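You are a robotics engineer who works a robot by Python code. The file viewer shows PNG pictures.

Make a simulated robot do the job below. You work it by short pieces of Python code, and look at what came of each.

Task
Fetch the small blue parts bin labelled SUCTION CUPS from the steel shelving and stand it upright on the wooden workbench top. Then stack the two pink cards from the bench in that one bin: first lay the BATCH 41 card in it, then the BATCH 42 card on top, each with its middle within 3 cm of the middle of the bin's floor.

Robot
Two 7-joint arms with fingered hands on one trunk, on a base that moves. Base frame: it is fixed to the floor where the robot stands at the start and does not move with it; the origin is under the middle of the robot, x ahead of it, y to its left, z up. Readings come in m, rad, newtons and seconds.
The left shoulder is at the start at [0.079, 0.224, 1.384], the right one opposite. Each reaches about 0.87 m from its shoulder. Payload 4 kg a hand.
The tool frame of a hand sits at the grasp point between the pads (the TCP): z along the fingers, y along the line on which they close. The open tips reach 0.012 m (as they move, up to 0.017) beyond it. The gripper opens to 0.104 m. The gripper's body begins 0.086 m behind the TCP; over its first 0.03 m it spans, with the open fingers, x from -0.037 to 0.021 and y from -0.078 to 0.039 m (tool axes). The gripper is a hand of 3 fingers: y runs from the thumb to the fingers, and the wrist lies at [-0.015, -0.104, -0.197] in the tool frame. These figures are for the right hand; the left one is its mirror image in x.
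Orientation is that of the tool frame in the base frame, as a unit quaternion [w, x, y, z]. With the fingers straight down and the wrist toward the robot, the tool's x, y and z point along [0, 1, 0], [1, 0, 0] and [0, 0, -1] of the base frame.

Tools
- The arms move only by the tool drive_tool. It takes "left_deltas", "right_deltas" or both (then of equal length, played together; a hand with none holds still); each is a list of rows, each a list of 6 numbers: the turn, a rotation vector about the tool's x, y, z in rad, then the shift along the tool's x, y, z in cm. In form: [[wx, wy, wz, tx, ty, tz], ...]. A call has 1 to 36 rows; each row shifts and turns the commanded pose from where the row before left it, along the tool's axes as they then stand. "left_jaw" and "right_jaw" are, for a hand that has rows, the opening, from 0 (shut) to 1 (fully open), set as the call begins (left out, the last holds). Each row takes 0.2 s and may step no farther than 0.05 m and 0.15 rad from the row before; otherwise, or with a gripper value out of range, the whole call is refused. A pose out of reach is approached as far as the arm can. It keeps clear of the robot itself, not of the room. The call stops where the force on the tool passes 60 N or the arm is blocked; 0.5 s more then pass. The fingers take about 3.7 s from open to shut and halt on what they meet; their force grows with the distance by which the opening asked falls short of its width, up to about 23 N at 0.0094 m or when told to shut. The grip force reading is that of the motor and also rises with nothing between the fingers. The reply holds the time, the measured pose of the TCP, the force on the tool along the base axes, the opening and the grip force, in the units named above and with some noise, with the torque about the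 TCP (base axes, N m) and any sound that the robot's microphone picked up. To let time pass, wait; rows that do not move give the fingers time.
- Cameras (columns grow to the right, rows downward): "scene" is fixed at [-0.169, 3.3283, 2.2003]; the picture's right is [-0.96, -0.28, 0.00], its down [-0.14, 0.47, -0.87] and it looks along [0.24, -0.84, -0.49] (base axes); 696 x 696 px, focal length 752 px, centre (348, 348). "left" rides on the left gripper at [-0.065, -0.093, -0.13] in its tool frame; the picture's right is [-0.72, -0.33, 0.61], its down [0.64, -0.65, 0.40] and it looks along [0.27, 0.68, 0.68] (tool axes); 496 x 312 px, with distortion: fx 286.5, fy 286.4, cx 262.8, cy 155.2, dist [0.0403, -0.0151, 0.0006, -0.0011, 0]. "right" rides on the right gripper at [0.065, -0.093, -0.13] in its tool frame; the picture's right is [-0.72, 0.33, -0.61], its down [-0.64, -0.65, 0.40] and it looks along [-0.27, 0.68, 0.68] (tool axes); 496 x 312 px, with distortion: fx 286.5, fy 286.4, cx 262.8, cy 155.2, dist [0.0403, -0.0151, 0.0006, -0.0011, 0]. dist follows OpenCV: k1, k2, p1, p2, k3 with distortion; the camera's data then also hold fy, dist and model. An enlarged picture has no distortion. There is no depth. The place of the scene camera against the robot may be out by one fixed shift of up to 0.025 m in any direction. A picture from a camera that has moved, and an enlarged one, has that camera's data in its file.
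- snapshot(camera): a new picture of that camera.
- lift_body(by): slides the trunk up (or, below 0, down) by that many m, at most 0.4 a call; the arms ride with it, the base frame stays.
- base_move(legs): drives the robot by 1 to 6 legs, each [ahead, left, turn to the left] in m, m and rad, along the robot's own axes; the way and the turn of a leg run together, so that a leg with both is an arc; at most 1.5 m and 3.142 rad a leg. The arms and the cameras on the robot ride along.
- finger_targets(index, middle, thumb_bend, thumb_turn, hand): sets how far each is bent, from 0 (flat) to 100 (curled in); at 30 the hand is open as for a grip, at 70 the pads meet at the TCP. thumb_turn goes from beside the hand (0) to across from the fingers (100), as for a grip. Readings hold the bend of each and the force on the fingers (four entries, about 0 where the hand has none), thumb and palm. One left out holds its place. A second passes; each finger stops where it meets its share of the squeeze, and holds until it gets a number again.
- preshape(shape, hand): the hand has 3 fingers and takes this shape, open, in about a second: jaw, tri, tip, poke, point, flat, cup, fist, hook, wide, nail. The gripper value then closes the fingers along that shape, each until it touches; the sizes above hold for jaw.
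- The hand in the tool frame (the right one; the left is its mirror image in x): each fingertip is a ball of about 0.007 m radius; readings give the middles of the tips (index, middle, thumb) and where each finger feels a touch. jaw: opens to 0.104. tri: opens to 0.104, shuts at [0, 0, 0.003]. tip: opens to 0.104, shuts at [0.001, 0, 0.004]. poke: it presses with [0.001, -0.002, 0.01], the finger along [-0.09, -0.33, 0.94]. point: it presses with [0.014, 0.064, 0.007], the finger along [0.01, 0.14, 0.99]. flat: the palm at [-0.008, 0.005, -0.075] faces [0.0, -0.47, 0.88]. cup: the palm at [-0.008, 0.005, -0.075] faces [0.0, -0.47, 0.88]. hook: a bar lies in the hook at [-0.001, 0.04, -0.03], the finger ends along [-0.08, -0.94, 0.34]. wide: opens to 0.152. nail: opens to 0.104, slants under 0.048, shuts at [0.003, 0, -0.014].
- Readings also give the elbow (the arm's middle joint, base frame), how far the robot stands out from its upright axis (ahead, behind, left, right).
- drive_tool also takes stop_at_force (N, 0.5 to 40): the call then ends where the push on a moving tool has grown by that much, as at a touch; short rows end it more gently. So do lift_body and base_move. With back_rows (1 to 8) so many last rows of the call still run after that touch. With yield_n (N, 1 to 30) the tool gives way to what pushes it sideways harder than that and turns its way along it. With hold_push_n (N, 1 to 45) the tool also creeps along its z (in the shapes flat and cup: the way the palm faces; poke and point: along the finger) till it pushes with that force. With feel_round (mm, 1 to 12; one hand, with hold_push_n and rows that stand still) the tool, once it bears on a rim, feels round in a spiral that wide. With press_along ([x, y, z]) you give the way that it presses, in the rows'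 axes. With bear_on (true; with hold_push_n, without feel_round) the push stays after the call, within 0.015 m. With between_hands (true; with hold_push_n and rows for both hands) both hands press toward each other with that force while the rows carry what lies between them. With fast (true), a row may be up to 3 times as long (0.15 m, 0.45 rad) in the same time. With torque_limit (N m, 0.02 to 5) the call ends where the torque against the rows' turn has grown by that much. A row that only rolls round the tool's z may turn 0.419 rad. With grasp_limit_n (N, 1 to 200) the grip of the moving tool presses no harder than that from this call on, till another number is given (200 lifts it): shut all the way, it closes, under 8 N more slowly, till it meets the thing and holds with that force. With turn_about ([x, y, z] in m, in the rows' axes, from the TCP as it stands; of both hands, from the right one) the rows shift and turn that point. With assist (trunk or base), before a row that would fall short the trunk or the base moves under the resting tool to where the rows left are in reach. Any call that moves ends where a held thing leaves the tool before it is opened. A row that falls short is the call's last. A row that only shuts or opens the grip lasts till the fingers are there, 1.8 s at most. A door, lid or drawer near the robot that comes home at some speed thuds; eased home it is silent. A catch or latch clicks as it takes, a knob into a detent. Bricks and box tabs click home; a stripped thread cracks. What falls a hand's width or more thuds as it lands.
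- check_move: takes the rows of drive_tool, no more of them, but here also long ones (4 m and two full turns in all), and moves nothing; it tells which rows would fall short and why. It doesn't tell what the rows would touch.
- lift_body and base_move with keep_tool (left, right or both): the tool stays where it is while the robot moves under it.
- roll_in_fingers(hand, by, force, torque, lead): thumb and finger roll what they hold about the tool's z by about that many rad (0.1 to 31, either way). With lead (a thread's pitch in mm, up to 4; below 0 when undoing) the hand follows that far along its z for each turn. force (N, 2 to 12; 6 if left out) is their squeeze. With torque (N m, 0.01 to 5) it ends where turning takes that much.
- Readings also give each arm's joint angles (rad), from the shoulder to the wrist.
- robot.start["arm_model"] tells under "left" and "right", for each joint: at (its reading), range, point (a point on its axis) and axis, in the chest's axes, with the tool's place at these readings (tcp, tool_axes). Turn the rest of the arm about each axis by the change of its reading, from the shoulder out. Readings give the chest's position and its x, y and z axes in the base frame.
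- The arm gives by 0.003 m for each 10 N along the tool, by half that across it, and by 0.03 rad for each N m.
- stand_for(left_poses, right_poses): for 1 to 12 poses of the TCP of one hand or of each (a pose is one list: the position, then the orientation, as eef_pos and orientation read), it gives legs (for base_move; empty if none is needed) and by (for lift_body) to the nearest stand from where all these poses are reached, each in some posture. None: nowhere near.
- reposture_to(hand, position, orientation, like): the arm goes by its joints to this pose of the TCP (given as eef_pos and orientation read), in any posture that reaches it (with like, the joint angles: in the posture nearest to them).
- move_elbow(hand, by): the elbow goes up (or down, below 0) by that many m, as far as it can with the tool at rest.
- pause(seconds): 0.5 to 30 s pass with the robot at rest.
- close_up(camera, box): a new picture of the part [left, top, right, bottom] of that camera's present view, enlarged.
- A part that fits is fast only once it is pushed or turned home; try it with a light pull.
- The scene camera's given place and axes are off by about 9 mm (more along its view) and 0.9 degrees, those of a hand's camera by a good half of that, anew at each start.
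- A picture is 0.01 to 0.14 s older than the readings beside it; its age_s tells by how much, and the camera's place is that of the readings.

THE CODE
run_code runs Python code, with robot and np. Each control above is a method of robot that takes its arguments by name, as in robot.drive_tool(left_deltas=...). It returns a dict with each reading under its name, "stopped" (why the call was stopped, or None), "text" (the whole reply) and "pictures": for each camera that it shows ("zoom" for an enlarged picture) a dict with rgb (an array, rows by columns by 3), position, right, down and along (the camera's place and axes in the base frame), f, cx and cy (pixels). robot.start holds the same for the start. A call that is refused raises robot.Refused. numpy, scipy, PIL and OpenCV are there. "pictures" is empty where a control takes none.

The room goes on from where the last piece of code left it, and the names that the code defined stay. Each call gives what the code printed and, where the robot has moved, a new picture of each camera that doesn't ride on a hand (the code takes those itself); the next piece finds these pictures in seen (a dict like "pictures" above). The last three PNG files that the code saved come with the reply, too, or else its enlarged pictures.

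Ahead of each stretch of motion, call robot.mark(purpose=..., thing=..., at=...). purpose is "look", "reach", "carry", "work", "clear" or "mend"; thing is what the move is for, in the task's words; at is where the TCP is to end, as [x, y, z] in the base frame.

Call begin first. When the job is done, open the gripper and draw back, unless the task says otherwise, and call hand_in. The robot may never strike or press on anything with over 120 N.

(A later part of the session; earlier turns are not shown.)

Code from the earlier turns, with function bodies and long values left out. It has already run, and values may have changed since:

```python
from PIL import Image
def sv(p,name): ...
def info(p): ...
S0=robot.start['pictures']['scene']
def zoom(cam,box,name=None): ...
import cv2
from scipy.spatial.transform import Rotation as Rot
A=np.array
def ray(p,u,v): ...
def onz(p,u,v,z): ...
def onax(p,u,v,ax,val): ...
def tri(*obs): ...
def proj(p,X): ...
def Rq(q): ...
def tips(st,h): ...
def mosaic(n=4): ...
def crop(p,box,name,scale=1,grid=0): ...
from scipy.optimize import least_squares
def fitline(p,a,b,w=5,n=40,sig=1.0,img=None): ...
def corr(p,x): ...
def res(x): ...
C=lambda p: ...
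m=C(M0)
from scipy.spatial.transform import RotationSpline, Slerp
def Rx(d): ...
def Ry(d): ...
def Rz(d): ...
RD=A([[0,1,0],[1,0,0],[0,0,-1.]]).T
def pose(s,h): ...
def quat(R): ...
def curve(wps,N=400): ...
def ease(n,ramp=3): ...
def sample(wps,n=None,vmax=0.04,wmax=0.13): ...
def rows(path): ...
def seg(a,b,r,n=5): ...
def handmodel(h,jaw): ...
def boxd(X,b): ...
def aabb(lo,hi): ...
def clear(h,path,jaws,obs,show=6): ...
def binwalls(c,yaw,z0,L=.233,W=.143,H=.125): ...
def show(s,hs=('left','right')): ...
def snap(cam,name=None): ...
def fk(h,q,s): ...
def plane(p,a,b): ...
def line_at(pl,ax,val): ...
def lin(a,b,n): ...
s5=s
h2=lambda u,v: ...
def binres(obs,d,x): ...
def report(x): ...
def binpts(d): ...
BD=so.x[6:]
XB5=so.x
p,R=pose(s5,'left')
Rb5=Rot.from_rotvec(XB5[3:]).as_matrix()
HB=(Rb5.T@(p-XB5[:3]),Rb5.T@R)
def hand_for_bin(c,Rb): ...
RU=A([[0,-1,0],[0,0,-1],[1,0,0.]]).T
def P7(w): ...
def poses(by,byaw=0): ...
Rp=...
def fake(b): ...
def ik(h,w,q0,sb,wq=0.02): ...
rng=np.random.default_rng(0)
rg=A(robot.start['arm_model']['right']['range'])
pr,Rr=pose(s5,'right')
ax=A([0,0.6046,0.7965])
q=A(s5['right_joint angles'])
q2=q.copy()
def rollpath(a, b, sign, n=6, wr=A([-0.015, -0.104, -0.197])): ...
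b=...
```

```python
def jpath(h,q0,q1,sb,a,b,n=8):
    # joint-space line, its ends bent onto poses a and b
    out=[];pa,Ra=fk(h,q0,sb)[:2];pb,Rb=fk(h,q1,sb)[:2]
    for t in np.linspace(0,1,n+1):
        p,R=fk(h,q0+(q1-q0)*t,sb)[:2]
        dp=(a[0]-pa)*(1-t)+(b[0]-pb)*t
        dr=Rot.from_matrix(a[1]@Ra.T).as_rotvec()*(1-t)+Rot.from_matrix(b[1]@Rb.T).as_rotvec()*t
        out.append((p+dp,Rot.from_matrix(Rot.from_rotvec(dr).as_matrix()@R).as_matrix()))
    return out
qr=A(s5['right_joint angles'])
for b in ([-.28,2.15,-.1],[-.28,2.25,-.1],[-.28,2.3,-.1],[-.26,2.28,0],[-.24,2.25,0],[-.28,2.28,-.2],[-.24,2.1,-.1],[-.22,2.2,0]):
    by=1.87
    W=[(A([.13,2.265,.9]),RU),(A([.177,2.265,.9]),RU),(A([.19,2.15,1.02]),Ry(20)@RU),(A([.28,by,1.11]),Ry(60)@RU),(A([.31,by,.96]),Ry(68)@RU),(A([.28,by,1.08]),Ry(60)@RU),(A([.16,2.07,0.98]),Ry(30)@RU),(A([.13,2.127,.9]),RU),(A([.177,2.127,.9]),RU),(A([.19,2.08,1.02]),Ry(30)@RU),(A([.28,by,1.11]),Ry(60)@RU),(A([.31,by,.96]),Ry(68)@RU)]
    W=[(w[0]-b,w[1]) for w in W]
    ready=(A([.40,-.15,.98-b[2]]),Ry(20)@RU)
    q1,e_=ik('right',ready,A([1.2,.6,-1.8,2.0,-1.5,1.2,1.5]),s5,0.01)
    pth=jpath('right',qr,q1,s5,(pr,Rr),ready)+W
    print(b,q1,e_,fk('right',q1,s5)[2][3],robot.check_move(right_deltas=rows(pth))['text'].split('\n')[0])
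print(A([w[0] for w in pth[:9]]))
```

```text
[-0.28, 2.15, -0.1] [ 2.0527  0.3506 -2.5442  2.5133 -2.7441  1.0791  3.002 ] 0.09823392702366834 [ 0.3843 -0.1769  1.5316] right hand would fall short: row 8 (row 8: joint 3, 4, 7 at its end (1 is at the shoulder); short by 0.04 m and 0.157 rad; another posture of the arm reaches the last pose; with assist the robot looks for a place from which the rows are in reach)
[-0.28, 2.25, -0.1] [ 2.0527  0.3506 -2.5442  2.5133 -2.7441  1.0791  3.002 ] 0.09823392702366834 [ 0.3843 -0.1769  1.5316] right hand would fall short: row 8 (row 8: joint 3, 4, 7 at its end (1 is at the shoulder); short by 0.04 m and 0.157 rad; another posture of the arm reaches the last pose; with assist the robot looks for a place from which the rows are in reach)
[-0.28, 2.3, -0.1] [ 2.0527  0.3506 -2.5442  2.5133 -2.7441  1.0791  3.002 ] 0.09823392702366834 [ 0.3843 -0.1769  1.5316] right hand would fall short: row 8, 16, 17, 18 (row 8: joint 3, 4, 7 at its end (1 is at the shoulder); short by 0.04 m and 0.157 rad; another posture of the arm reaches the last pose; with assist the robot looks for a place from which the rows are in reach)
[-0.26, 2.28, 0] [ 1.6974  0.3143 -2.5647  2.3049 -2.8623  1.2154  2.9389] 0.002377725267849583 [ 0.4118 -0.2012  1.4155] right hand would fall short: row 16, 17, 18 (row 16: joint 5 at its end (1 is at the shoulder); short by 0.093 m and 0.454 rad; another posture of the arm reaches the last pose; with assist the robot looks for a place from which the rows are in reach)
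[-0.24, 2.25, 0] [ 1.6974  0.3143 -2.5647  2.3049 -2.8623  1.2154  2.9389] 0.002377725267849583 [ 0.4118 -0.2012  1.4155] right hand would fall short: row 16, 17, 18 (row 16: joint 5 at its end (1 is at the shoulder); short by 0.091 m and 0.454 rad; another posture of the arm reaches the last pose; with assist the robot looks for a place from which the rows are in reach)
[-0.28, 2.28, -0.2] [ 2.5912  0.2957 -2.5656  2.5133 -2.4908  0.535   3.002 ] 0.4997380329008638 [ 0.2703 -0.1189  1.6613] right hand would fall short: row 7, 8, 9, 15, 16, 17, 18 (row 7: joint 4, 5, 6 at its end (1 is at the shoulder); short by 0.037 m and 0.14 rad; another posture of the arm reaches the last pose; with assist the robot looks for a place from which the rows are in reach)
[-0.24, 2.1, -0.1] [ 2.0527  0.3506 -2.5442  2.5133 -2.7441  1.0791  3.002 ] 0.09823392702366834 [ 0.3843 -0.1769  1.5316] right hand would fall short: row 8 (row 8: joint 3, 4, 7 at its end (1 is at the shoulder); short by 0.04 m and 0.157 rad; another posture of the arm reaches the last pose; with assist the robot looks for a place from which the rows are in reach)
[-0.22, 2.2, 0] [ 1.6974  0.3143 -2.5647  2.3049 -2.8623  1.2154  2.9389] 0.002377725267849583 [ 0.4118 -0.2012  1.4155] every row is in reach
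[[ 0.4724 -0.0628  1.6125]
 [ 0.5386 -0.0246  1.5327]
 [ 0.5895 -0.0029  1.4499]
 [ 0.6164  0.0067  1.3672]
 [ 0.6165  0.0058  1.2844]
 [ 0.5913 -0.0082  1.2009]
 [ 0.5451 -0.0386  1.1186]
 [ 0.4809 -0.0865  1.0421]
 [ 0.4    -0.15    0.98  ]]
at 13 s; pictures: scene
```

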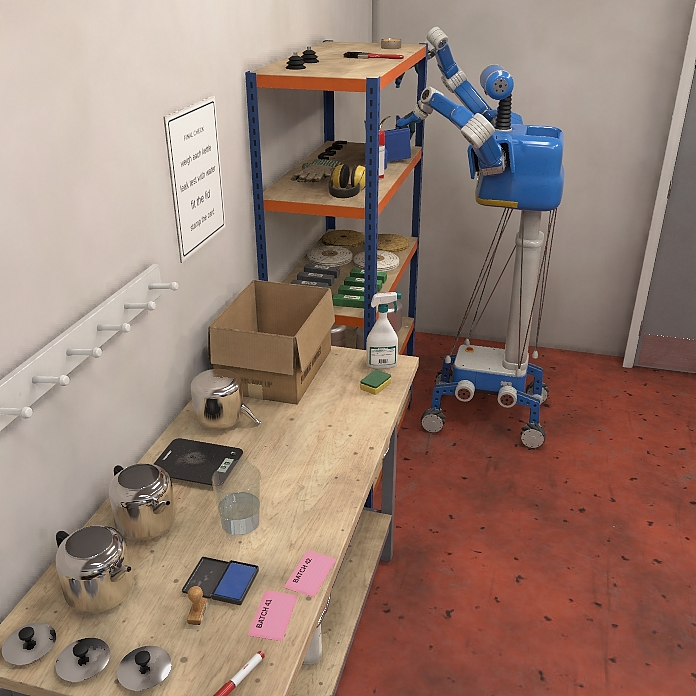

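```python
def unit(v): v=A(v,float);return v/np.linalg.norm(v)
def rv(a,t): return cv2.Rodrigues(a*t)[0]
def pk1(a,u,v):
    u=u-a*(a@u);v=v-a*(a@v);return np.arctan2(a@np.cross(u,v),u@v)
def pk2(a1,a2,u,v):
    c=a1@a2;al=(c*(a2@u)-a1@v)/(c*c-1);be=(c*(a1@v)-a2@u)/(c*c-1);n=np.cross(a1,a2)
    g2=(u@u-al*al-be*be-2*al*be*c)/(n@n)
    if g2<0: return []
    return [(pk1(a1,z,v),pk1(a2,u,z)) for z in(al*a1+be*a2+sg*np.sqrt(g2)*n for sg in(1,-1))]
def sph(ax3,R):
    out=[]
    for t1,t2 in pk2(ax3[0],ax3[1],ax3[2],R@ax3[2]):
        Rr_=(rv(ax3[0],t1)@rv(ax3[1],t2)).T@R;out.append((t1,t2,pk1(ax3[2],ax3[1],Rr_@ax3[1])))
    return out
def allik(h,w,b,sw):
    M=robot.start['arm_model'][h];AX=A([unit(a) for a in M['axis']]);PT=A(M['point']);at=A(M['at']);rg=A(M['range'])
    R0t=A(M['tool_axes']).T;wr=R0t.T@(PT[5]-A(M['tcp']))
    Wt=w[0]-fake(b)['chest position']+w[1]@wr-PT[1];d=np.linalg.norm(Wt)
    a=AX[3];u=PT[5]-PT[3];v=PT[1]-PT[3];up=u-a*(a@u);vp=v-a*(a@v)
    c=(up@up+vp@vp-(d*d-(a@(u-v))**2))/(2*np.linalg.norm(up)*np.linalg.norm(vp))
    if abs(c)>1: return []
    t0=pk1(a,u,v);cands=[(t0+sg*np.arccos(c)+np.pi)%(2*np.pi)-np.pi for sg in(1,-1)];t4=min(cands,key=abs)
    W0=PT[3]+rv(a,t4)@u-PT[1];E0=PT[3]-PT[1]
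    def fr(x,e): x=unit(x);y=unit(e-x*(x@e));return np.c_[x,y,np.cross(x,y)]
    out=[];sgn=-1 if h=='right' else 1
    for s_ in sw:
        e=rv(unit(Wt),sgn*np.radians(s_))@A([-.3,0,-1.])
        Rs=fr(Wt,e)@fr(W0,E0).T
        for t123 in sph(AX[:3],Rs):
            for t567 in sph(AX[4:],(Rs@rv(a,t4)).T@w[1]@R0t.T):
                q=at+np.r_[t123,t4,t567];q=(q+np.pi)%(2*np.pi)-np.pi
                mg=np.minimum(q-rg[:,0],rg[:,1]-q)
                if mg.min()>0: out.append((s_,q,mg.min(),PT[1]+Rs@E0,PT[1]+Wt))
    return out
for b in ([-.25,2.2,0],[-.28,2.22,-.2]):
  for nm,w in (('pre41',(A([.135,2.265,.9]),RU)),('pre42',(A([.135,2.127,.9]),RU)),('bin',(A([.30,1.87,.96]),Ry(68)@RU))):
    print(b,nm)
    for o in allik('right',w,b,range(0,181,20)): print('  ',o[0],o[1].round(2),round(o[2],2),o[3].round(2),o[4].round(2))
print([onax(m,u*4,v*4,1,y) for u,v,y in [(476,203,.13),(560,208,.13),(563,140,.13)]])
```

```text
[-0.25, 2.2, 0] pre41
   0 [-0.28 -0.03 -1.03  1.48 -1.17 -0.98 -1.77] 0.37 [ 0.02 -0.18 -0.28] [ 0.18  0.08 -0.38]
   0 [-0.28 -0.03 -1.03  1.48  1.97  0.98  1.37] 0.37 [ 0.02 -0.18 -0.28] [ 0.18  0.08 -0.38]
   20 [-0.06  0.07 -1.23  1.48 -0.97 -1.19 -1.64] 0.47 [ 0.08 -0.21 -0.29] [ 0.18  0.08 -0.38]
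   20 [-0.06  0.07 -1.23  1.48  2.17  1.19  1.5 ] 0.47 [ 0.08 -0.21 -0.29] [ 0.18  0.08 -0.38]
   40 [ 0.18  0.13 -1.44  1.48 -0.76 -1.36 -1.48] 0.53 [ 0.14 -0.23 -0.29] [ 0.18  0.08 -0.38]
   40 [ 0.18  0.13 -1.44  1.48  2.38  1.36  1.66] 0.48 [ 0.14 -0.23 -0.29] [ 0.18  0.08 -0.38]
   60 [ 0.41  0.13 -1.66  1.48 -0.52 -1.51 -1.29] 0.5 [ 0.21 -0.22 -0.27] [ 0.18  0.08 -0.38]
   60 [ 0.41  0.13 -1.66  1.48  2.62  1.51  1.85] 0.24 [ 0.21 -0.22 -0.27] [ 0.18  0.08 -0.38]
   80 [ 0.65  0.08 -1.87  1.48 -0.27 -1.6  -1.08] 0.41 [ 0.26 -0.2  -0.24] [ 0.18  0.08 -0.38]
   100 [ 0.87 -0.01 -2.07  1.48 -0.   -1.63 -0.84] 0.38 [ 0.3  -0.16 -0.2 ] [ 0.18  0.08 -0.38]
   120 [ 1.08 -0.14 -2.26  1.48  0.27 -1.6  -0.61] 0.26 [ 0.32 -0.11 -0.16] [ 0.18  0.08 -0.38]
   140 [ 1.28 -0.3  -2.42  1.48  0.52 -1.51 -0.39] 0.1 [ 0.32 -0.06 -0.12] [ 0.18  0.08 -0.38]
   140 [ 1.28 -0.3  -2.42  1.48 -2.62  1.51  2.75] 0.1 [ 0.32 -0.06 -0.12] [ 0.18  0.08 -0.38]
[-0.25, 2.2, 0] pre42
   0 [-0.5   0.19 -0.77  1.79 -1.06 -0.7  -1.95] 0.59 [-0.05 -0.25 -0.26] [ 0.18 -0.06 -0.38]
   0 [-0.5   0.19 -0.77  1.79  2.08  0.7   1.19] 0.59 [-0.05 -0.25 -0.26] [ 0.18 -0.06 -0.38]
   20 [-0.29  0.37 -0.99  1.79 -0.98 -0.93 -1.75] 0.72 [ 0.01 -0.31 -0.27] [ 0.18 -0.06 -0.38]
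   20 [-0.29  0.37 -0.99  1.79  2.17  0.93  1.39] 0.7 [ 0.01 -0.31 -0.27] [ 0.18 -0.06 -0.38]
   40 [-0.05  0.49 -1.24  1.79 -0.85 -1.15 -1.56] 0.72 [ 0.08 -0.34 -0.27] [ 0.18 -0.06 -0.38]
   40 [-0.05  0.49 -1.24  1.79  2.29  1.15  1.58] 0.57 [ 0.08 -0.34 -0.27] [ 0.18 -0.06 -0.38]
   60 [ 0.23  0.54 -1.52  1.79 -0.7  -1.34 -1.36] 0.67 [ 0.16 -0.35 -0.25] [ 0.18 -0.06 -0.38]
   60 [ 0.23  0.54 -1.52  1.79  2.44  1.34  1.79] 0.42 [ 0.16 -0.35 -0.25] [ 0.18 -0.06 -0.38]
   80 [ 0.51  0.52 -1.8   1.79 -0.51 -1.5  -1.13] 0.51 [ 0.23 -0.34 -0.23] [ 0.18 -0.06 -0.38]
   80 [ 0.51  0.52 -1.8   1.79  2.63  1.5   2.01] 0.24 [ 0.23 -0.34 -0.23] [ 0.18 -0.06 -0.38]
   100 [ 0.76  0.42 -2.06  1.79 -0.3  -1.6  -0.88] 0.4 [ 0.3 -0.3 -0.2] [ 0.18 -0.06 -0.38]
   100 [ 0.76  0.42 -2.06  1.79  2.84  1.6   2.26] 0.02 [ 0.3 -0.3 -0.2] [ 0.18 -0.06 -0.38]
   120 [ 0.99  0.27 -2.29  1.79 -0.06 -1.65 -0.61] 0.27 [ 0.34 -0.24 -0.16] [ 0.18 -0.06 -0.38]
   140 [ 1.17  0.07 -2.49  1.79  0.18 -1.64 -0.34] 0.08 [ 0.36 -0.17 -0.13] [ 0.18 -0.06 -0.38]
[-0.25, 2.2, 0] bin
   20 [ 0.44  0.37 -0.01  1.31 -2.75  2.01  0.05] 0.0 [ 0.25 -0.32 -0.23] [ 0.57 -0.31 -0.2 ]
   40 [ 0.48  0.58 -0.3   1.31  0.74 -1.89 -2.9 ] 0.1 [ 0.25 -0.37 -0.2 ] [ 0.57 -0.31 -0.2 ]
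   40 [ 0.48  0.58 -0.3   1.31 -2.4   1.89  0.24] 0.11 [ 0.25 -0.37 -0.2 ] [ 0.57 -0.31 -0.2 ]
   60 [ 0.58  0.77 -0.61  1.31  1.05 -1.73 -2.76] 0.24 [ 0.27 -0.41 -0.15] [ 0.57 -0.31 -0.2 ]
   60 [ 0.58  0.77 -0.61  1.31 -2.09  1.73  0.38] 0.28 [ 0.27 -0.41 -0.15] [ 0.57 -0.31 -0.2 ]
   80 [ 0.75  0.92 -0.98  1.31  1.33 -1.53 -2.68] 0.32 [ 0.29 -0.43 -0.1 ] [ 0.57 -0.31 -0.2 ]
   80 [ 0.75  0.92 -0.98  1.31 -1.81  1.53  0.46] 0.47 [ 0.29 -0.43 -0.1 ] [ 0.57 -0.31 -0.2 ]
   100 [ 1.    1.   -1.41  1.31  1.61 -1.32 -2.66] 0.34 [ 0.31 -0.43 -0.05] [ 0.57 -0.31 -0.2 ]
   100 [ 1.    1.   -1.41  1.31 -1.54  1.32  0.48] 0.69 [ 0.31 -0.43 -0.05] [ 0.57 -0.31 -0.2 ]
   120 [ 1.27  0.98 -1.86  1.31  1.9  -1.11 -2.7 ] 0.3 [ 0.34 -0.41  0.  ] [ 0.57 -0.31 -0.2 ]
   120 [ 1.27  0.98 -1.86  1.31 -1.24  1.11  0.44] 0.7 [ 0.34 -0.41  0.  ] [ 0.57 -0.31 -0.2 ]
   140 [ 1.5   0.88 -2.28  1.31  2.24 -0.93 -2.82] 0.18 [ 0.36 -0.38  0.04] [ 0.57 -0.31 -0.2 ]
   140 [ 1.5   0.88 -2.28  1.31 -0.9   0.93  0.32] 0.29 [ 0.36 -0.38  0.04] [ 0.57 -0.31 -0.2 ]
[-0.28, 2.22, -0.2] pre41
   0 [-0.27 -0.05 -1.07  2.11 -0.93 -1.34 -2.36] 0.36 [ 0.02 -0.17 -0.28] [ 0.21  0.06 -0.18]
   0 [-0.27 -0.05 -1.07  2.11  2.21  1.34  0.78] 0.36 [ 0.02 -0.17 -0.28] [ 0.21  0.06 -0.18]
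   20 [ 0.01  0.09 -1.16  2.11 -0.78 -1.57 -2.16] 0.41 [ 0.1  -0.22 -0.29] [ 0.21  0.06 -0.18]
   20 [ 0.01  0.09 -1.16  2.11  2.36  1.57  0.98] 0.41 [ 0.1  -0.22 -0.29] [ 0.21  0.06 -0.18]
   40 [ 0.3   0.19 -1.29  2.11 -0.59 -1.76 -1.92] 0.24 [ 0.19 -0.24 -0.27] [ 0.21  0.06 -0.18]
   40 [ 0.3   0.19 -1.29  2.11  2.56  1.76  1.22] 0.24 [ 0.19 -0.24 -0.27] [ 0.21  0.06 -0.18]
   60 [ 0.6   0.26 -1.44  2.11 -0.34 -1.9  -1.64] 0.11 [ 0.27 -0.25 -0.23] [ 0.21  0.06 -0.18]
   60 [ 0.6   0.26 -1.44  2.11  2.8   1.9   1.5 ] 0.06 [ 0.27 -0.25 -0.23] [ 0.21  0.06 -0.18]
   80 [ 0.9   0.27 -1.6   2.11 -0.05 -1.96 -1.33] 0.05 [ 0.33 -0.24 -0.17] [ 0.21  0.06 -0.18]
   100 [ 1.2   0.24 -1.76  2.11  0.24 -1.93 -1.  ] 0.08 [ 0.38 -0.2  -0.1 ] [ 0.21  0.06 -0.18]
   120 [ 1.5   0.16 -1.91  2.11  0.5  -1.82 -0.71] 0.19 [ 0.4  -0.16 -0.02] [ 0.21  0.06 -0.18]
   120 [ 1.5   0.16 -1.91  2.11 -2.64  1.82  2.44] 0.19 [ 0.4  -0.16 -0.02] [ 0.21  0.06 -0.18]
   140 [ 1.78  0.04 -2.02  2.11  0.72 -1.64 -0.45] 0.36 [ 0.38 -0.1   0.05] [ 0.21  0.06 -0.18]
   140 [ 1.78  0.04 -2.02  2.11 -2.42  1.64  2.69] 0.32 [ 0.38 -0.1   0.05] [ 0.21  0.06 -0.18]
   160 [ 2.06 -0.1  -2.1   2.11  0.88 -1.43 -0.24] 0.3 [ 0.34 -0.04  0.1 ] [ 0.21  0.06 -0.18]
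   160 [ 2.06 -0.1  -2.1   2.11 -2.26  1.43  2.9 ] 0.1 [ 0.34 -0.04  0.1 ] [ 0.21  0.06 -0.18]
   180 [ 2.35 -0.26 -2.14  2.11  1.01 -1.18 -0.06] 0.14 [0.28 0.02 0.14] [ 0.21  0.06 -0.18]
[-0.28, 2.22, -0.2] pre42
   0 [-0.49  0.19 -0.78  2.43 -0.67 -1.14 -2.56] 0.09 [-0.04 -0.25 -0.26] [ 0.21 -0.08 -0.18]
   0 [-0.49  0.19 -0.78  2.43  2.47  1.14  0.58] 0.09 [-0.04 -0.25 -0.26] [ 0.21 -0.08 -0.18]
   20 [-0.25  0.41 -0.9   2.43 -0.64 -1.34 -2.29] 0.09 [ 0.02 -0.32 -0.27] [ 0.21 -0.08 -0.18]
   20 [-0.25  0.41 -0.9   2.43  2.5   1.34  0.85] 0.09 [ 0.02 -0.32 -0.27] [ 0.21 -0.08 -0.18]
   40 [ 0.03  0.59 -1.08  2.43 -0.55 -1.53 -2.02] 0.09 [ 0.11 -0.37 -0.25] [ 0.21 -0.08 -0.18]
   40 [ 0.03  0.59 -1.08  2.43  2.59  1.53  1.13] 0.09 [ 0.11 -0.37 -0.25] [ 0.21 -0.08 -0.18]
   60 [ 0.35  0.71 -1.31  2.43 -0.42 -1.68 -1.73] 0.09 [ 0.2  -0.4  -0.21] [ 0.21 -0.08 -0.18]
   60 [ 0.35  0.71 -1.31  2.43  2.72  1.68  1.41] 0.09 [ 0.2  -0.4  -0.21] [ 0.21 -0.08 -0.18]
   80 [ 0.71  0.75 -1.58  2.43 -0.25 -1.79 -1.42] 0.09 [ 0.28 -0.39 -0.15] [ 0.21 -0.08 -0.18]
   100 [ 1.06  0.7  -1.86  2.43 -0.04 -1.84 -1.08] 0.09 [ 0.35 -0.36 -0.09] [ 0.21 -0.08 -0.18]
   120 [ 1.38  0.57 -2.09  2.43  0.17 -1.82 -0.75] 0.09 [ 0.39 -0.3  -0.02] [ 0.21 -0.08 -0.18]
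   140 [ 1.66  0.39 -2.26  2.43  0.35 -1.73 -0.42] 0.09 [ 0.41 -0.22  0.04] [ 0.21 -0.08 -0.18]
   140 [ 1.66  0.39 -2.26  2.43 -2.79  1.73  2.72] 0.08 [ 0.41 -0.22  0.04] [ 0.21 -0.08 -0.18]
   160 [ 1.9   0.16 -2.38  2.43  0.51 -1.59 -0.12] 0.09 [ 0.39 -0.13  0.09] [ 0.21 -0.08 -0.18]
   180 [ 2.12 -0.08 -2.44  2.43  0.61 -1.42  0.15] 0.09 [ 0.34 -0.05  0.12] [ 0.21 -0.08 -0.18]
   180 [ 2.12 -0.08 -2.44  2.43 -2.53  1.42 -2.99] 0.01 [ 0.34 -0.05  0.12] [ 0.21 -0.08 -0.18]
[-0.28, 2.22, -0.2] bin
   80 [ 1.05  1.11 -0.94  1.4   1.57 -1.83 -2.66] 0.18 [ 0.3  -0.45 -0.  ] [ 0.6  -0.33  0.  ]
   80 [ 1.05  1.11 -0.94  1.4  -1.57  1.83  0.49] 0.18 [ 0.3  -0.45 -0.  ] [ 0.6  -0.33  0.  ]
   100 [ 1.37  1.19 -1.45  1.4   1.84 -1.61 -2.69] 0.32 [ 0.31 -0.45  0.06] [ 0.6  -0.33  0.  ]
   100 [ 1.37  1.19 -1.45  1.4  -1.3   1.61  0.46] 0.4 [ 0.31 -0.45  0.06] [ 0.6  -0.33  0.  ]
   120 [ 1.72  1.16 -1.99  1.4   2.11 -1.4  -2.77] 0.23 [ 0.31 -0.43  0.12] [ 0.6  -0.33  0.  ]
   120 [ 1.72  1.16 -1.99  1.4  -1.03  1.4   0.37] 0.58 [ 0.31 -0.43  0.12] [ 0.6  -0.33  0.  ]
   140 [ 1.97  1.03 -2.44  1.4   2.42 -1.23 -2.92] 0.08 [ 0.33 -0.38  0.16] [ 0.6  -0.33  0.  ]
   140 [ 1.97  1.03 -2.44  1.4  -0.72  1.23  0.22] 0.13 [ 0.33 -0.38  0.16] [ 0.6  -0.33  0.  ]
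[array([0.1282, 0.13  , 1.173 ]), array([-0.2254,  0.13  ,  1.1808]), array([-0.2005,  0.13  ,  1.4643])]
at 13 s; pictures: none, as the robot has not moved
```

```python
p,R=pose(s5,'left')
axl=Rb5[:,1]
Rl=rv(axl,np.radians(-6))@R
path=sample([(p,R),(p+[-.014,-.011,.004],rv(axl,np.radians(-1))@R),(p+[-.075,-.013,.016],Rl)],vmax=.016)
P=binpts(BD)
for w in path:
    Rb_=w[1]@HB[1].T;c=w[0]-Rb_@HB[0];print((c+Rb_@P['fBt']).round(3),(c+Rb_@P['nFb']).round(3),(c+Rb_@P['fFb']).round(3))
s=robot.drive_tool(left_deltas=rows(path));show(s,['left'])
L6=snap('left','a.png');s6=s
Z9=zoom('scene',[360,60,476,176],'b.png')
```

```text
[0.53  0.365 1.502] [0.483 0.092 1.394] [0.61  0.149 1.378]
[0.528 0.362 1.503] [0.481 0.09  1.395] [0.608 0.147 1.379]
[0.521 0.356 1.506] [0.475 0.084 1.396] [0.602 0.141 1.382]
[0.509 0.352 1.511] [0.464 0.081 1.399] [0.592 0.138 1.387]
[0.493 0.351 1.517] [0.451 0.08  1.402] [0.578 0.137 1.393]
[0.476 0.35  1.524] [0.436 0.08  1.405] [0.564 0.137 1.399]
[0.461 0.349 1.529] [0.423 0.081 1.408] [0.551 0.138 1.405]
[0.451 0.349 1.532] [0.415 0.081 1.409] [0.543 0.138 1.407]
[0.448 0.348 1.533] [0.412 0.081 1.409] [0.54  0.138 1.408]
t 15.0 stopped None base [0.0009, -0.0007, 0.003] chest [0.0025, 0.0023, 1.3814]
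left pos [0.3579, 0.207, 1.4527] q [0.1, 0.646, 0.757, -0.023] F [0.3, -0.4, -4.2] M [0.0, 0.23, -0.01] w 0.0002 gf 22.4 ff [15.4, 4.4, 0.1, 0.1, 22.4, 3.4] bend [71.0, 72.0, 69.0, 100.0]
   tips [[-0.0056, 0.0049, 0.0031], [0.0107, 0.002, 0.0034], [-0.001, -0.008, 0.0033]] q [-0.016, 1.988, 0.983, 2.367, 1.906, -1.44, 1.33] elbow [0.0876, 0.5093, 1.534]
  > left_touch: [[-0.0074, 0.0011, 0.0031], [0.0105, -0.0032, 0.004], [0.0003, -0.0037, 0.0034]]
  > left joints allow a turn about the tool's z of: [3.84, -1.92]
at 15 s; pictures: scene, a.png, b.png
```

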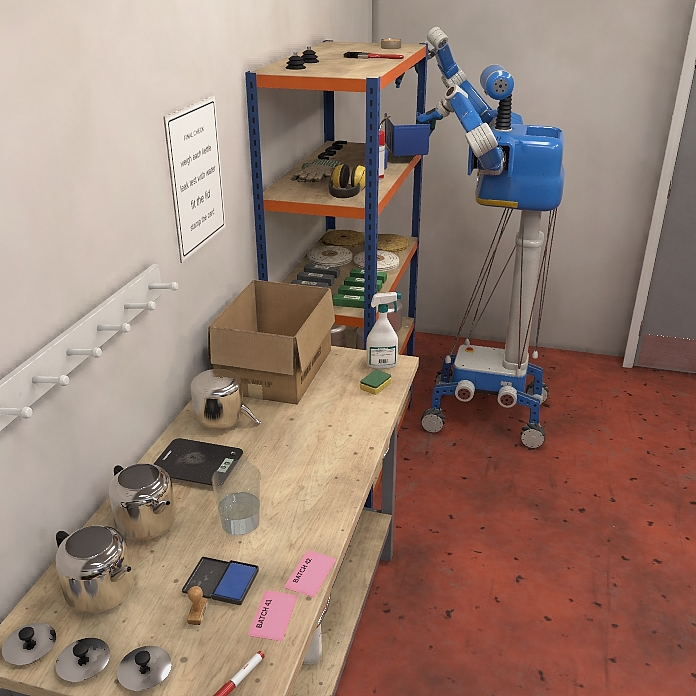

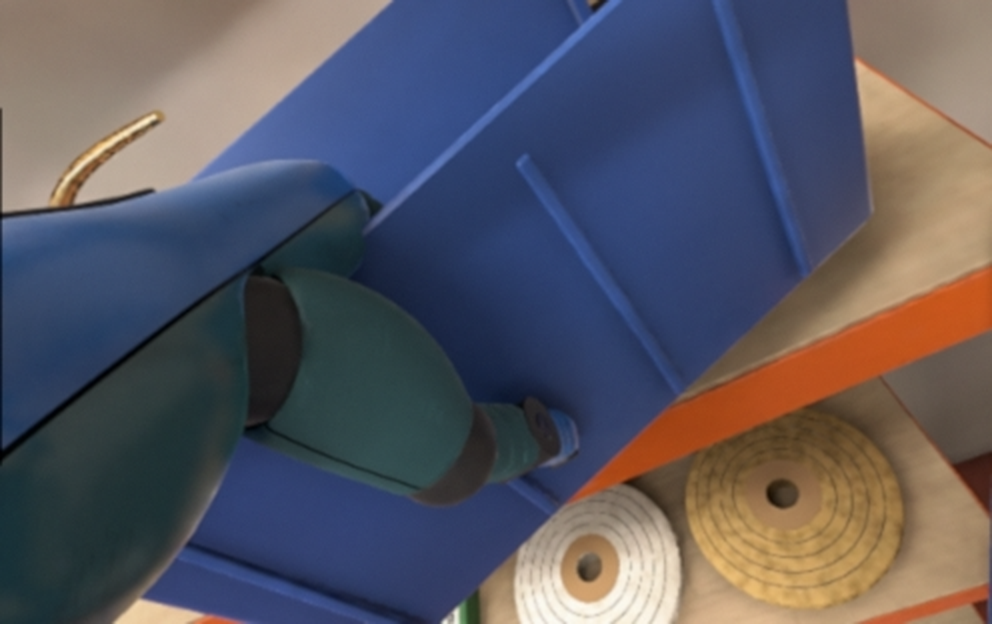

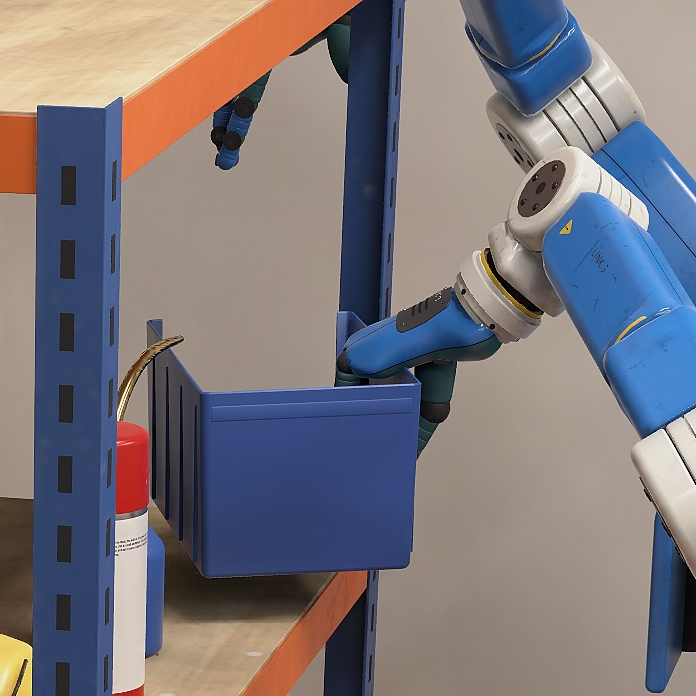

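```python
print([onz(C(S0),u,v,0).round(2) for u,v in[(696,696),(348,696),(696,400)]])
s=robot.base_move(legs=[[-0.25,0,0]]);show(s)
L7=snap('left','a.png');s7=s
R7=snap('right','b.png')
Z10=zoom('scene',[400,60,516,176],'c.png')
```

```text
[array([-0.85,  1.47,  0.  ]), array([0.25, 1.77, 0.  ]), array([-1.07, -0.45,  0.  ])]
t 17.5 stopped None base [-0.2484, 0.0012, -0.003] chest [-0.2458, 0.0022, 1.3815]
left pos [0.1095, 0.2081, 1.4528] q [0.101, 0.647, 0.755, -0.022] F [-0.4, 0.2, -2.3] M [-0.02, 0.26, 0.02] w 0.0002 gf 23.0 ff [15.4, 5.0, 0.1, 0.0, 23.3, 3.7] bend [71.0, 71.0, 69.0, 100.0]
   tips [[-0.0056, 0.0049, 0.0031], [0.0107, 0.002, 0.0034], [-0.001, -0.008, 0.0033]] q [-0.016, 1.988, 0.983, 2.368, 1.902, -1.438, 1.33] elbow [-0.1598, 0.5077, 1.5339]
right pos [0.2215, -0.0623, 1.6124] q [0.0, 0.708, 0.707, 0.0] F [-0.2, 0.7, 0.1] M [-0.05, 0.0, 0.03] w 0.1038 gf 0.0 ff [0.0, 0.0, 0.0, 0.1, 0.0, 0.1] bend [30.0, 30.0, 30.0, 97.0]
   tips [[0.0055, 0.0581, 0.0027], [-0.0108, 0.0591, 0.0044], [-0.0002, -0.0592, 0.0023]] q [2.105, 0.904, -0.876, 1.52, -1.566, 1.995, -2.047] elbow [0.0688, -0.3246, 1.6116]
  > left_touch: [[-0.0067, 0.0006, 0.0032], [0.0101, -0.0035, 0.003], [0.0, -0.0032, 0.003]]
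at 17 s; pictures: scene, a.png, b.png, c.png
```

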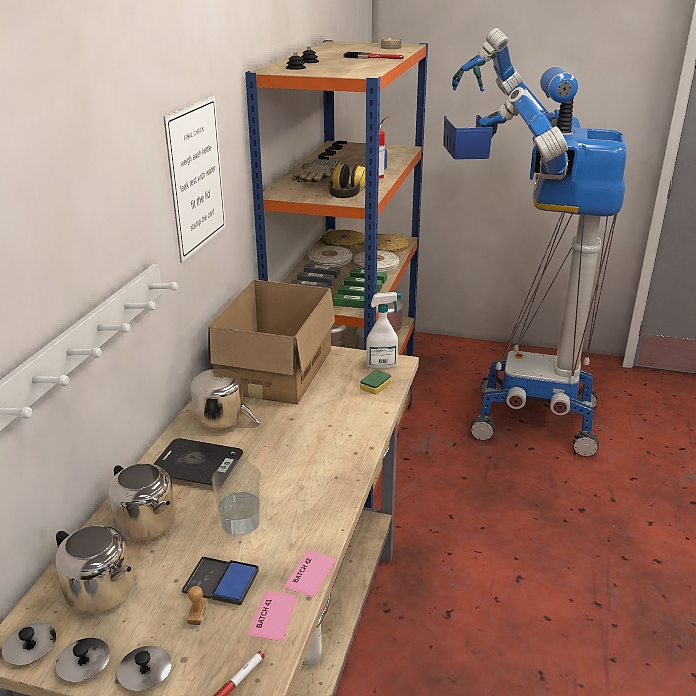

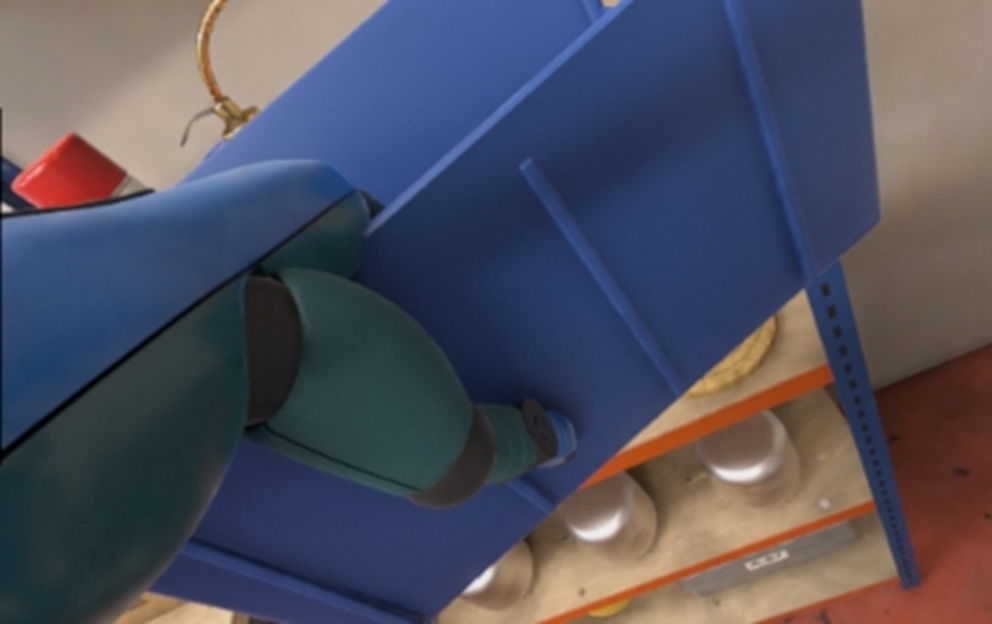

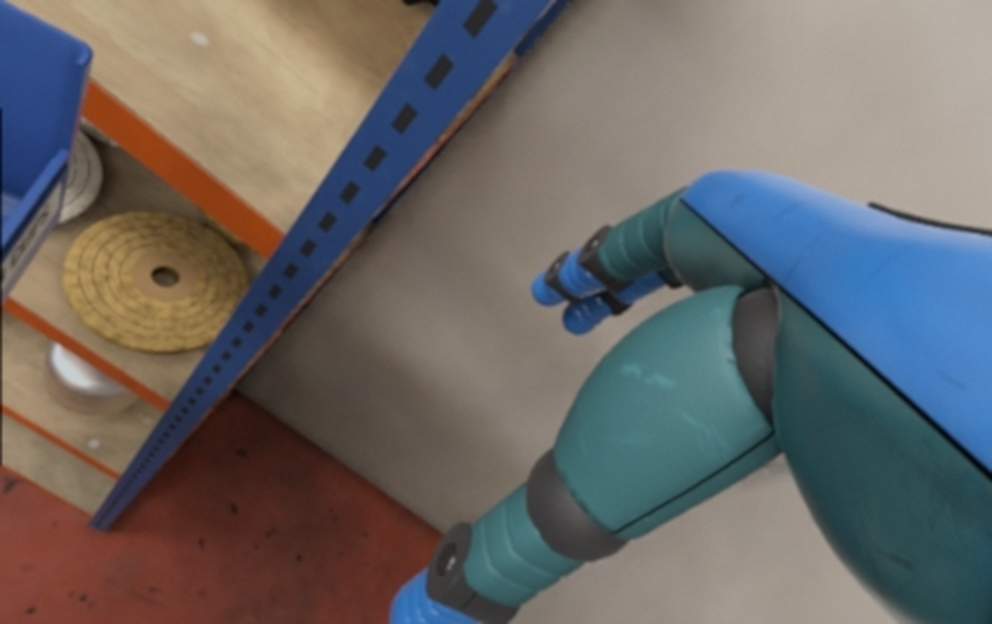

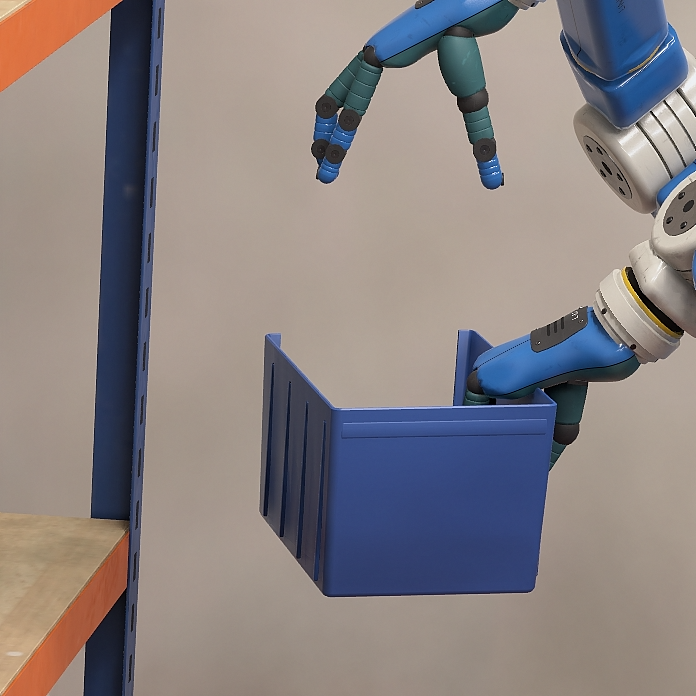

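```python
ZLb=zoom('right',[0,85,83,150],'a.png')
p,R=pose(s7,'left');Rb_=R@HB[1].T;c=p-Rb_@HB[0]
def rectify(pic,o,ex,ey,w,h,ppm=5000):
    U,V=np.meshgrid(np.arange(int(w*ppm))+.5,np.arange(int(h*ppm))+.5)
    X=A(o)+U.reshape(-1,1)/ppm*A(ex)+V.reshape(-1,1)/ppm*A(ey)
    uv=proj(pic,X).reshape(U.shape+(2,)).astype(np.float32)-.5
    return cv2.remap(pic['rgb'],uv[...,0],uv[...,1],cv2.INTER_CUBIC)
Image.fromarray(rectify(ZLb,c+Rb_@A([-.08,-.1155,.11]),Rb_[:,0],-Rb_[:,2],.16,.15)).save('b.png')
print(proj(C(Z10),tips(s7,'right')))
```

```text
[[325.9364 175.7708]
 [327.781  174.2571]
 [490.4851 181.3297]]
at 17 s; pictures: a.png, b.png
```

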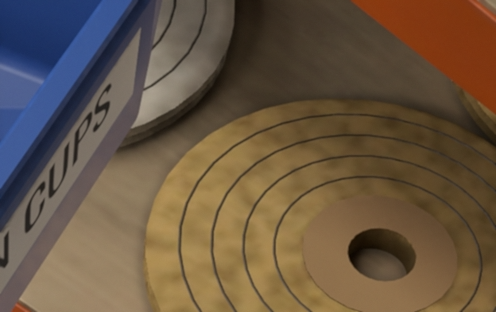

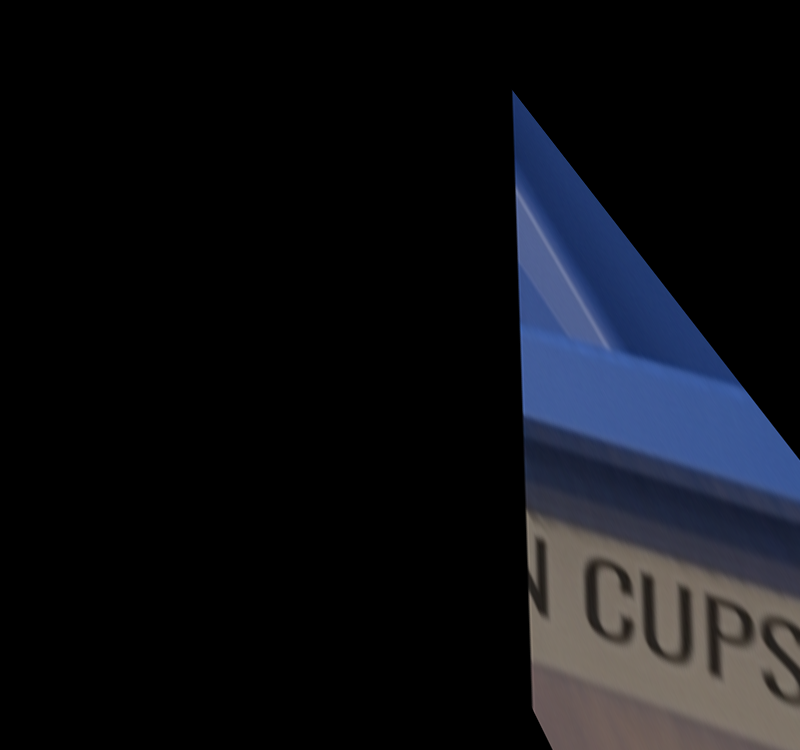

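```python
s=robot.base_move(legs=[[0,0.89,0],[0,0.89,0]]);show(s)
L8=snap('left','a.png');s8=s
R8=snap('right','b.png')
print(proj(C(S0),tips(s8,'right')),proj(C(S0),tips(s8,'left')))
```

```text
t 26.3 stopped None base [-0.2328, 1.7783, -0.003] chest [-0.2294, 1.7858, 1.3808]
left pos [0.1268, 1.9859, 1.4507] q [0.101, 0.649, 0.754, -0.024] F [0.8, 0.3, -3.0] M [-0.03, 0.26, -0.04] w 0.0002 gf 23.5 ff [15.7, 4.4, 0.1, 0.1, 22.9, 3.9] bend [71.0, 71.0, 69.0, 100.0]
   tips [[-0.0056, 0.0049, 0.0031], [0.0107, 0.0029, 0.0028], [0.0004, -0.007, 0.0022]] q [-0.017, 2.002, 0.983, 2.367, 1.908, -1.431, 1.339] elbow [-0.1445, 2.2836, 1.5392]
right pos [0.2388, 1.7163, 1.6133] q [0.002, 0.709, 0.705, -0.003] F [0.2, 0.6, -0.6] M [0.0, -0.02, 0.0] w 0.1038 gf 0.0 ff [0.0, 0.2, 0.0, 0.0, 0.1, 0.0] bend [30.0, 30.0, 30.0, 97.0]
   tips [[0.0055, 0.0581, 0.0027], [-0.0108, 0.0591, 0.0044], [-0.0002, -0.0592, 0.0023]] q [2.101, 0.913, -0.873, 1.525, -1.562, 1.997, -2.049] elbow [0.0803, 1.4491, 1.6077]
  > left_touch: [[-0.0067, 0.0008, 0.0031], [0.0099, -0.0021, 0.0038], [0.0012, -0.0036, 0.0034]]
[[333.7359 220.6269]
 [335.3439 219.0153]
 [383.2388 224.1023]] [[374.6517 340.9887]
 [374.8299 345.8932]
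 [380.0573 343.2146]]
at 26 s; pictures: scene, a.png, b.png
```

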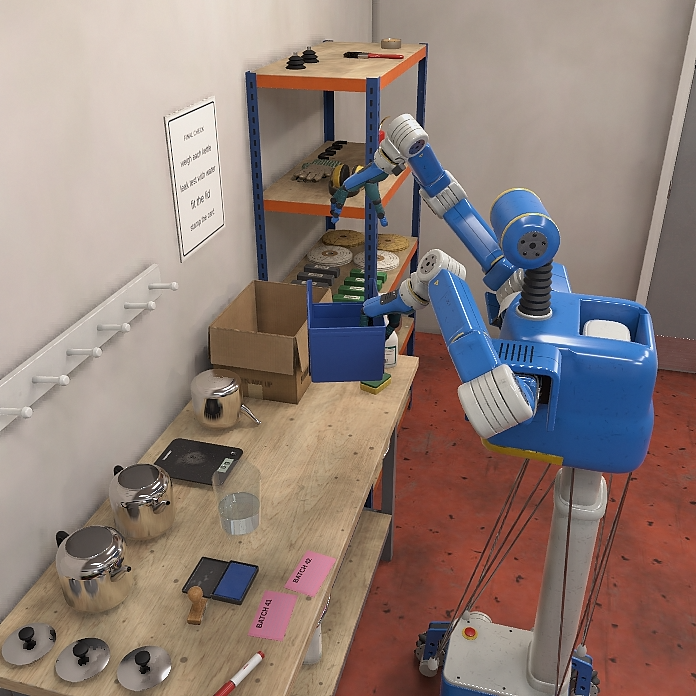

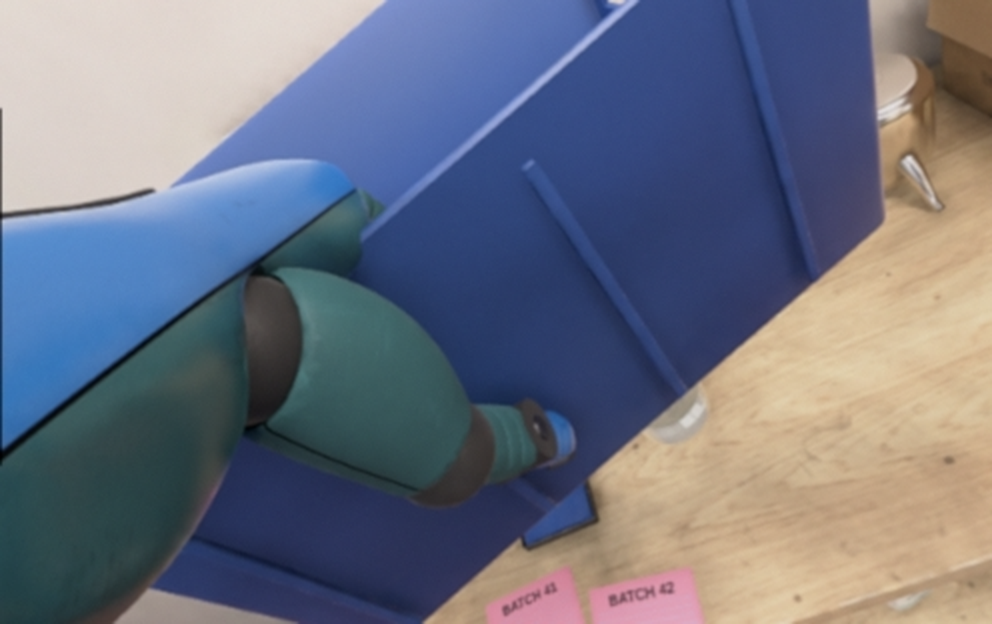

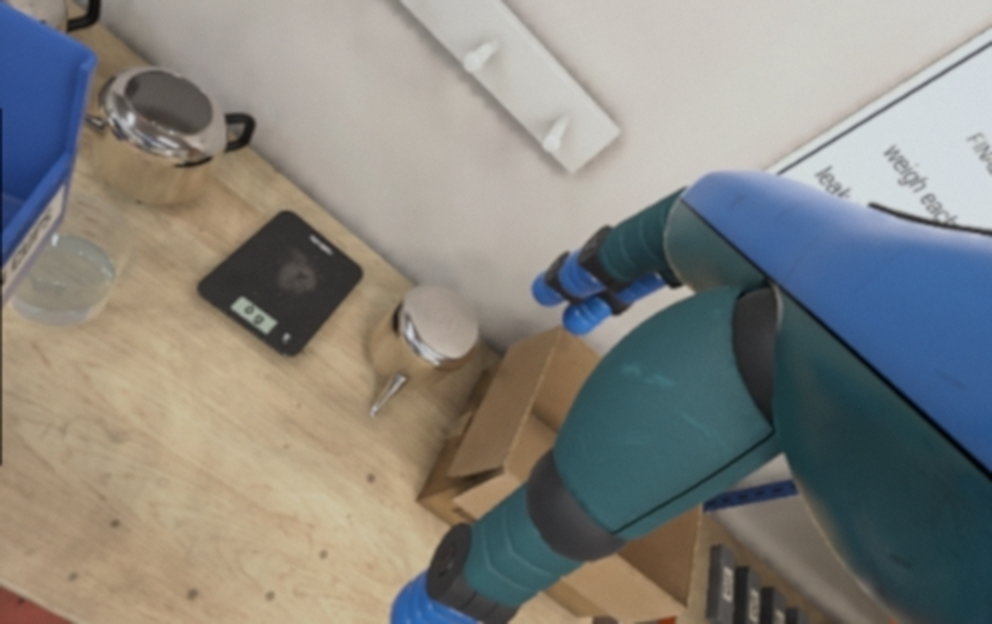

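```python
Z11=zoom('scene',[320,165,400,245],'a.png');print(proj(C(Z11),tips(s8,'right')))
Z12=zoom('scene',[290,272,406,388],'b.png')
ZL8=zoom('left',[225,200,400,312],'c.png')
```

```text
[[119.5031 483.9646]
 [133.4933 469.9433]
 [550.1744 514.2002]]
at 26 s; pictures: a.png, b.png, c.png
```

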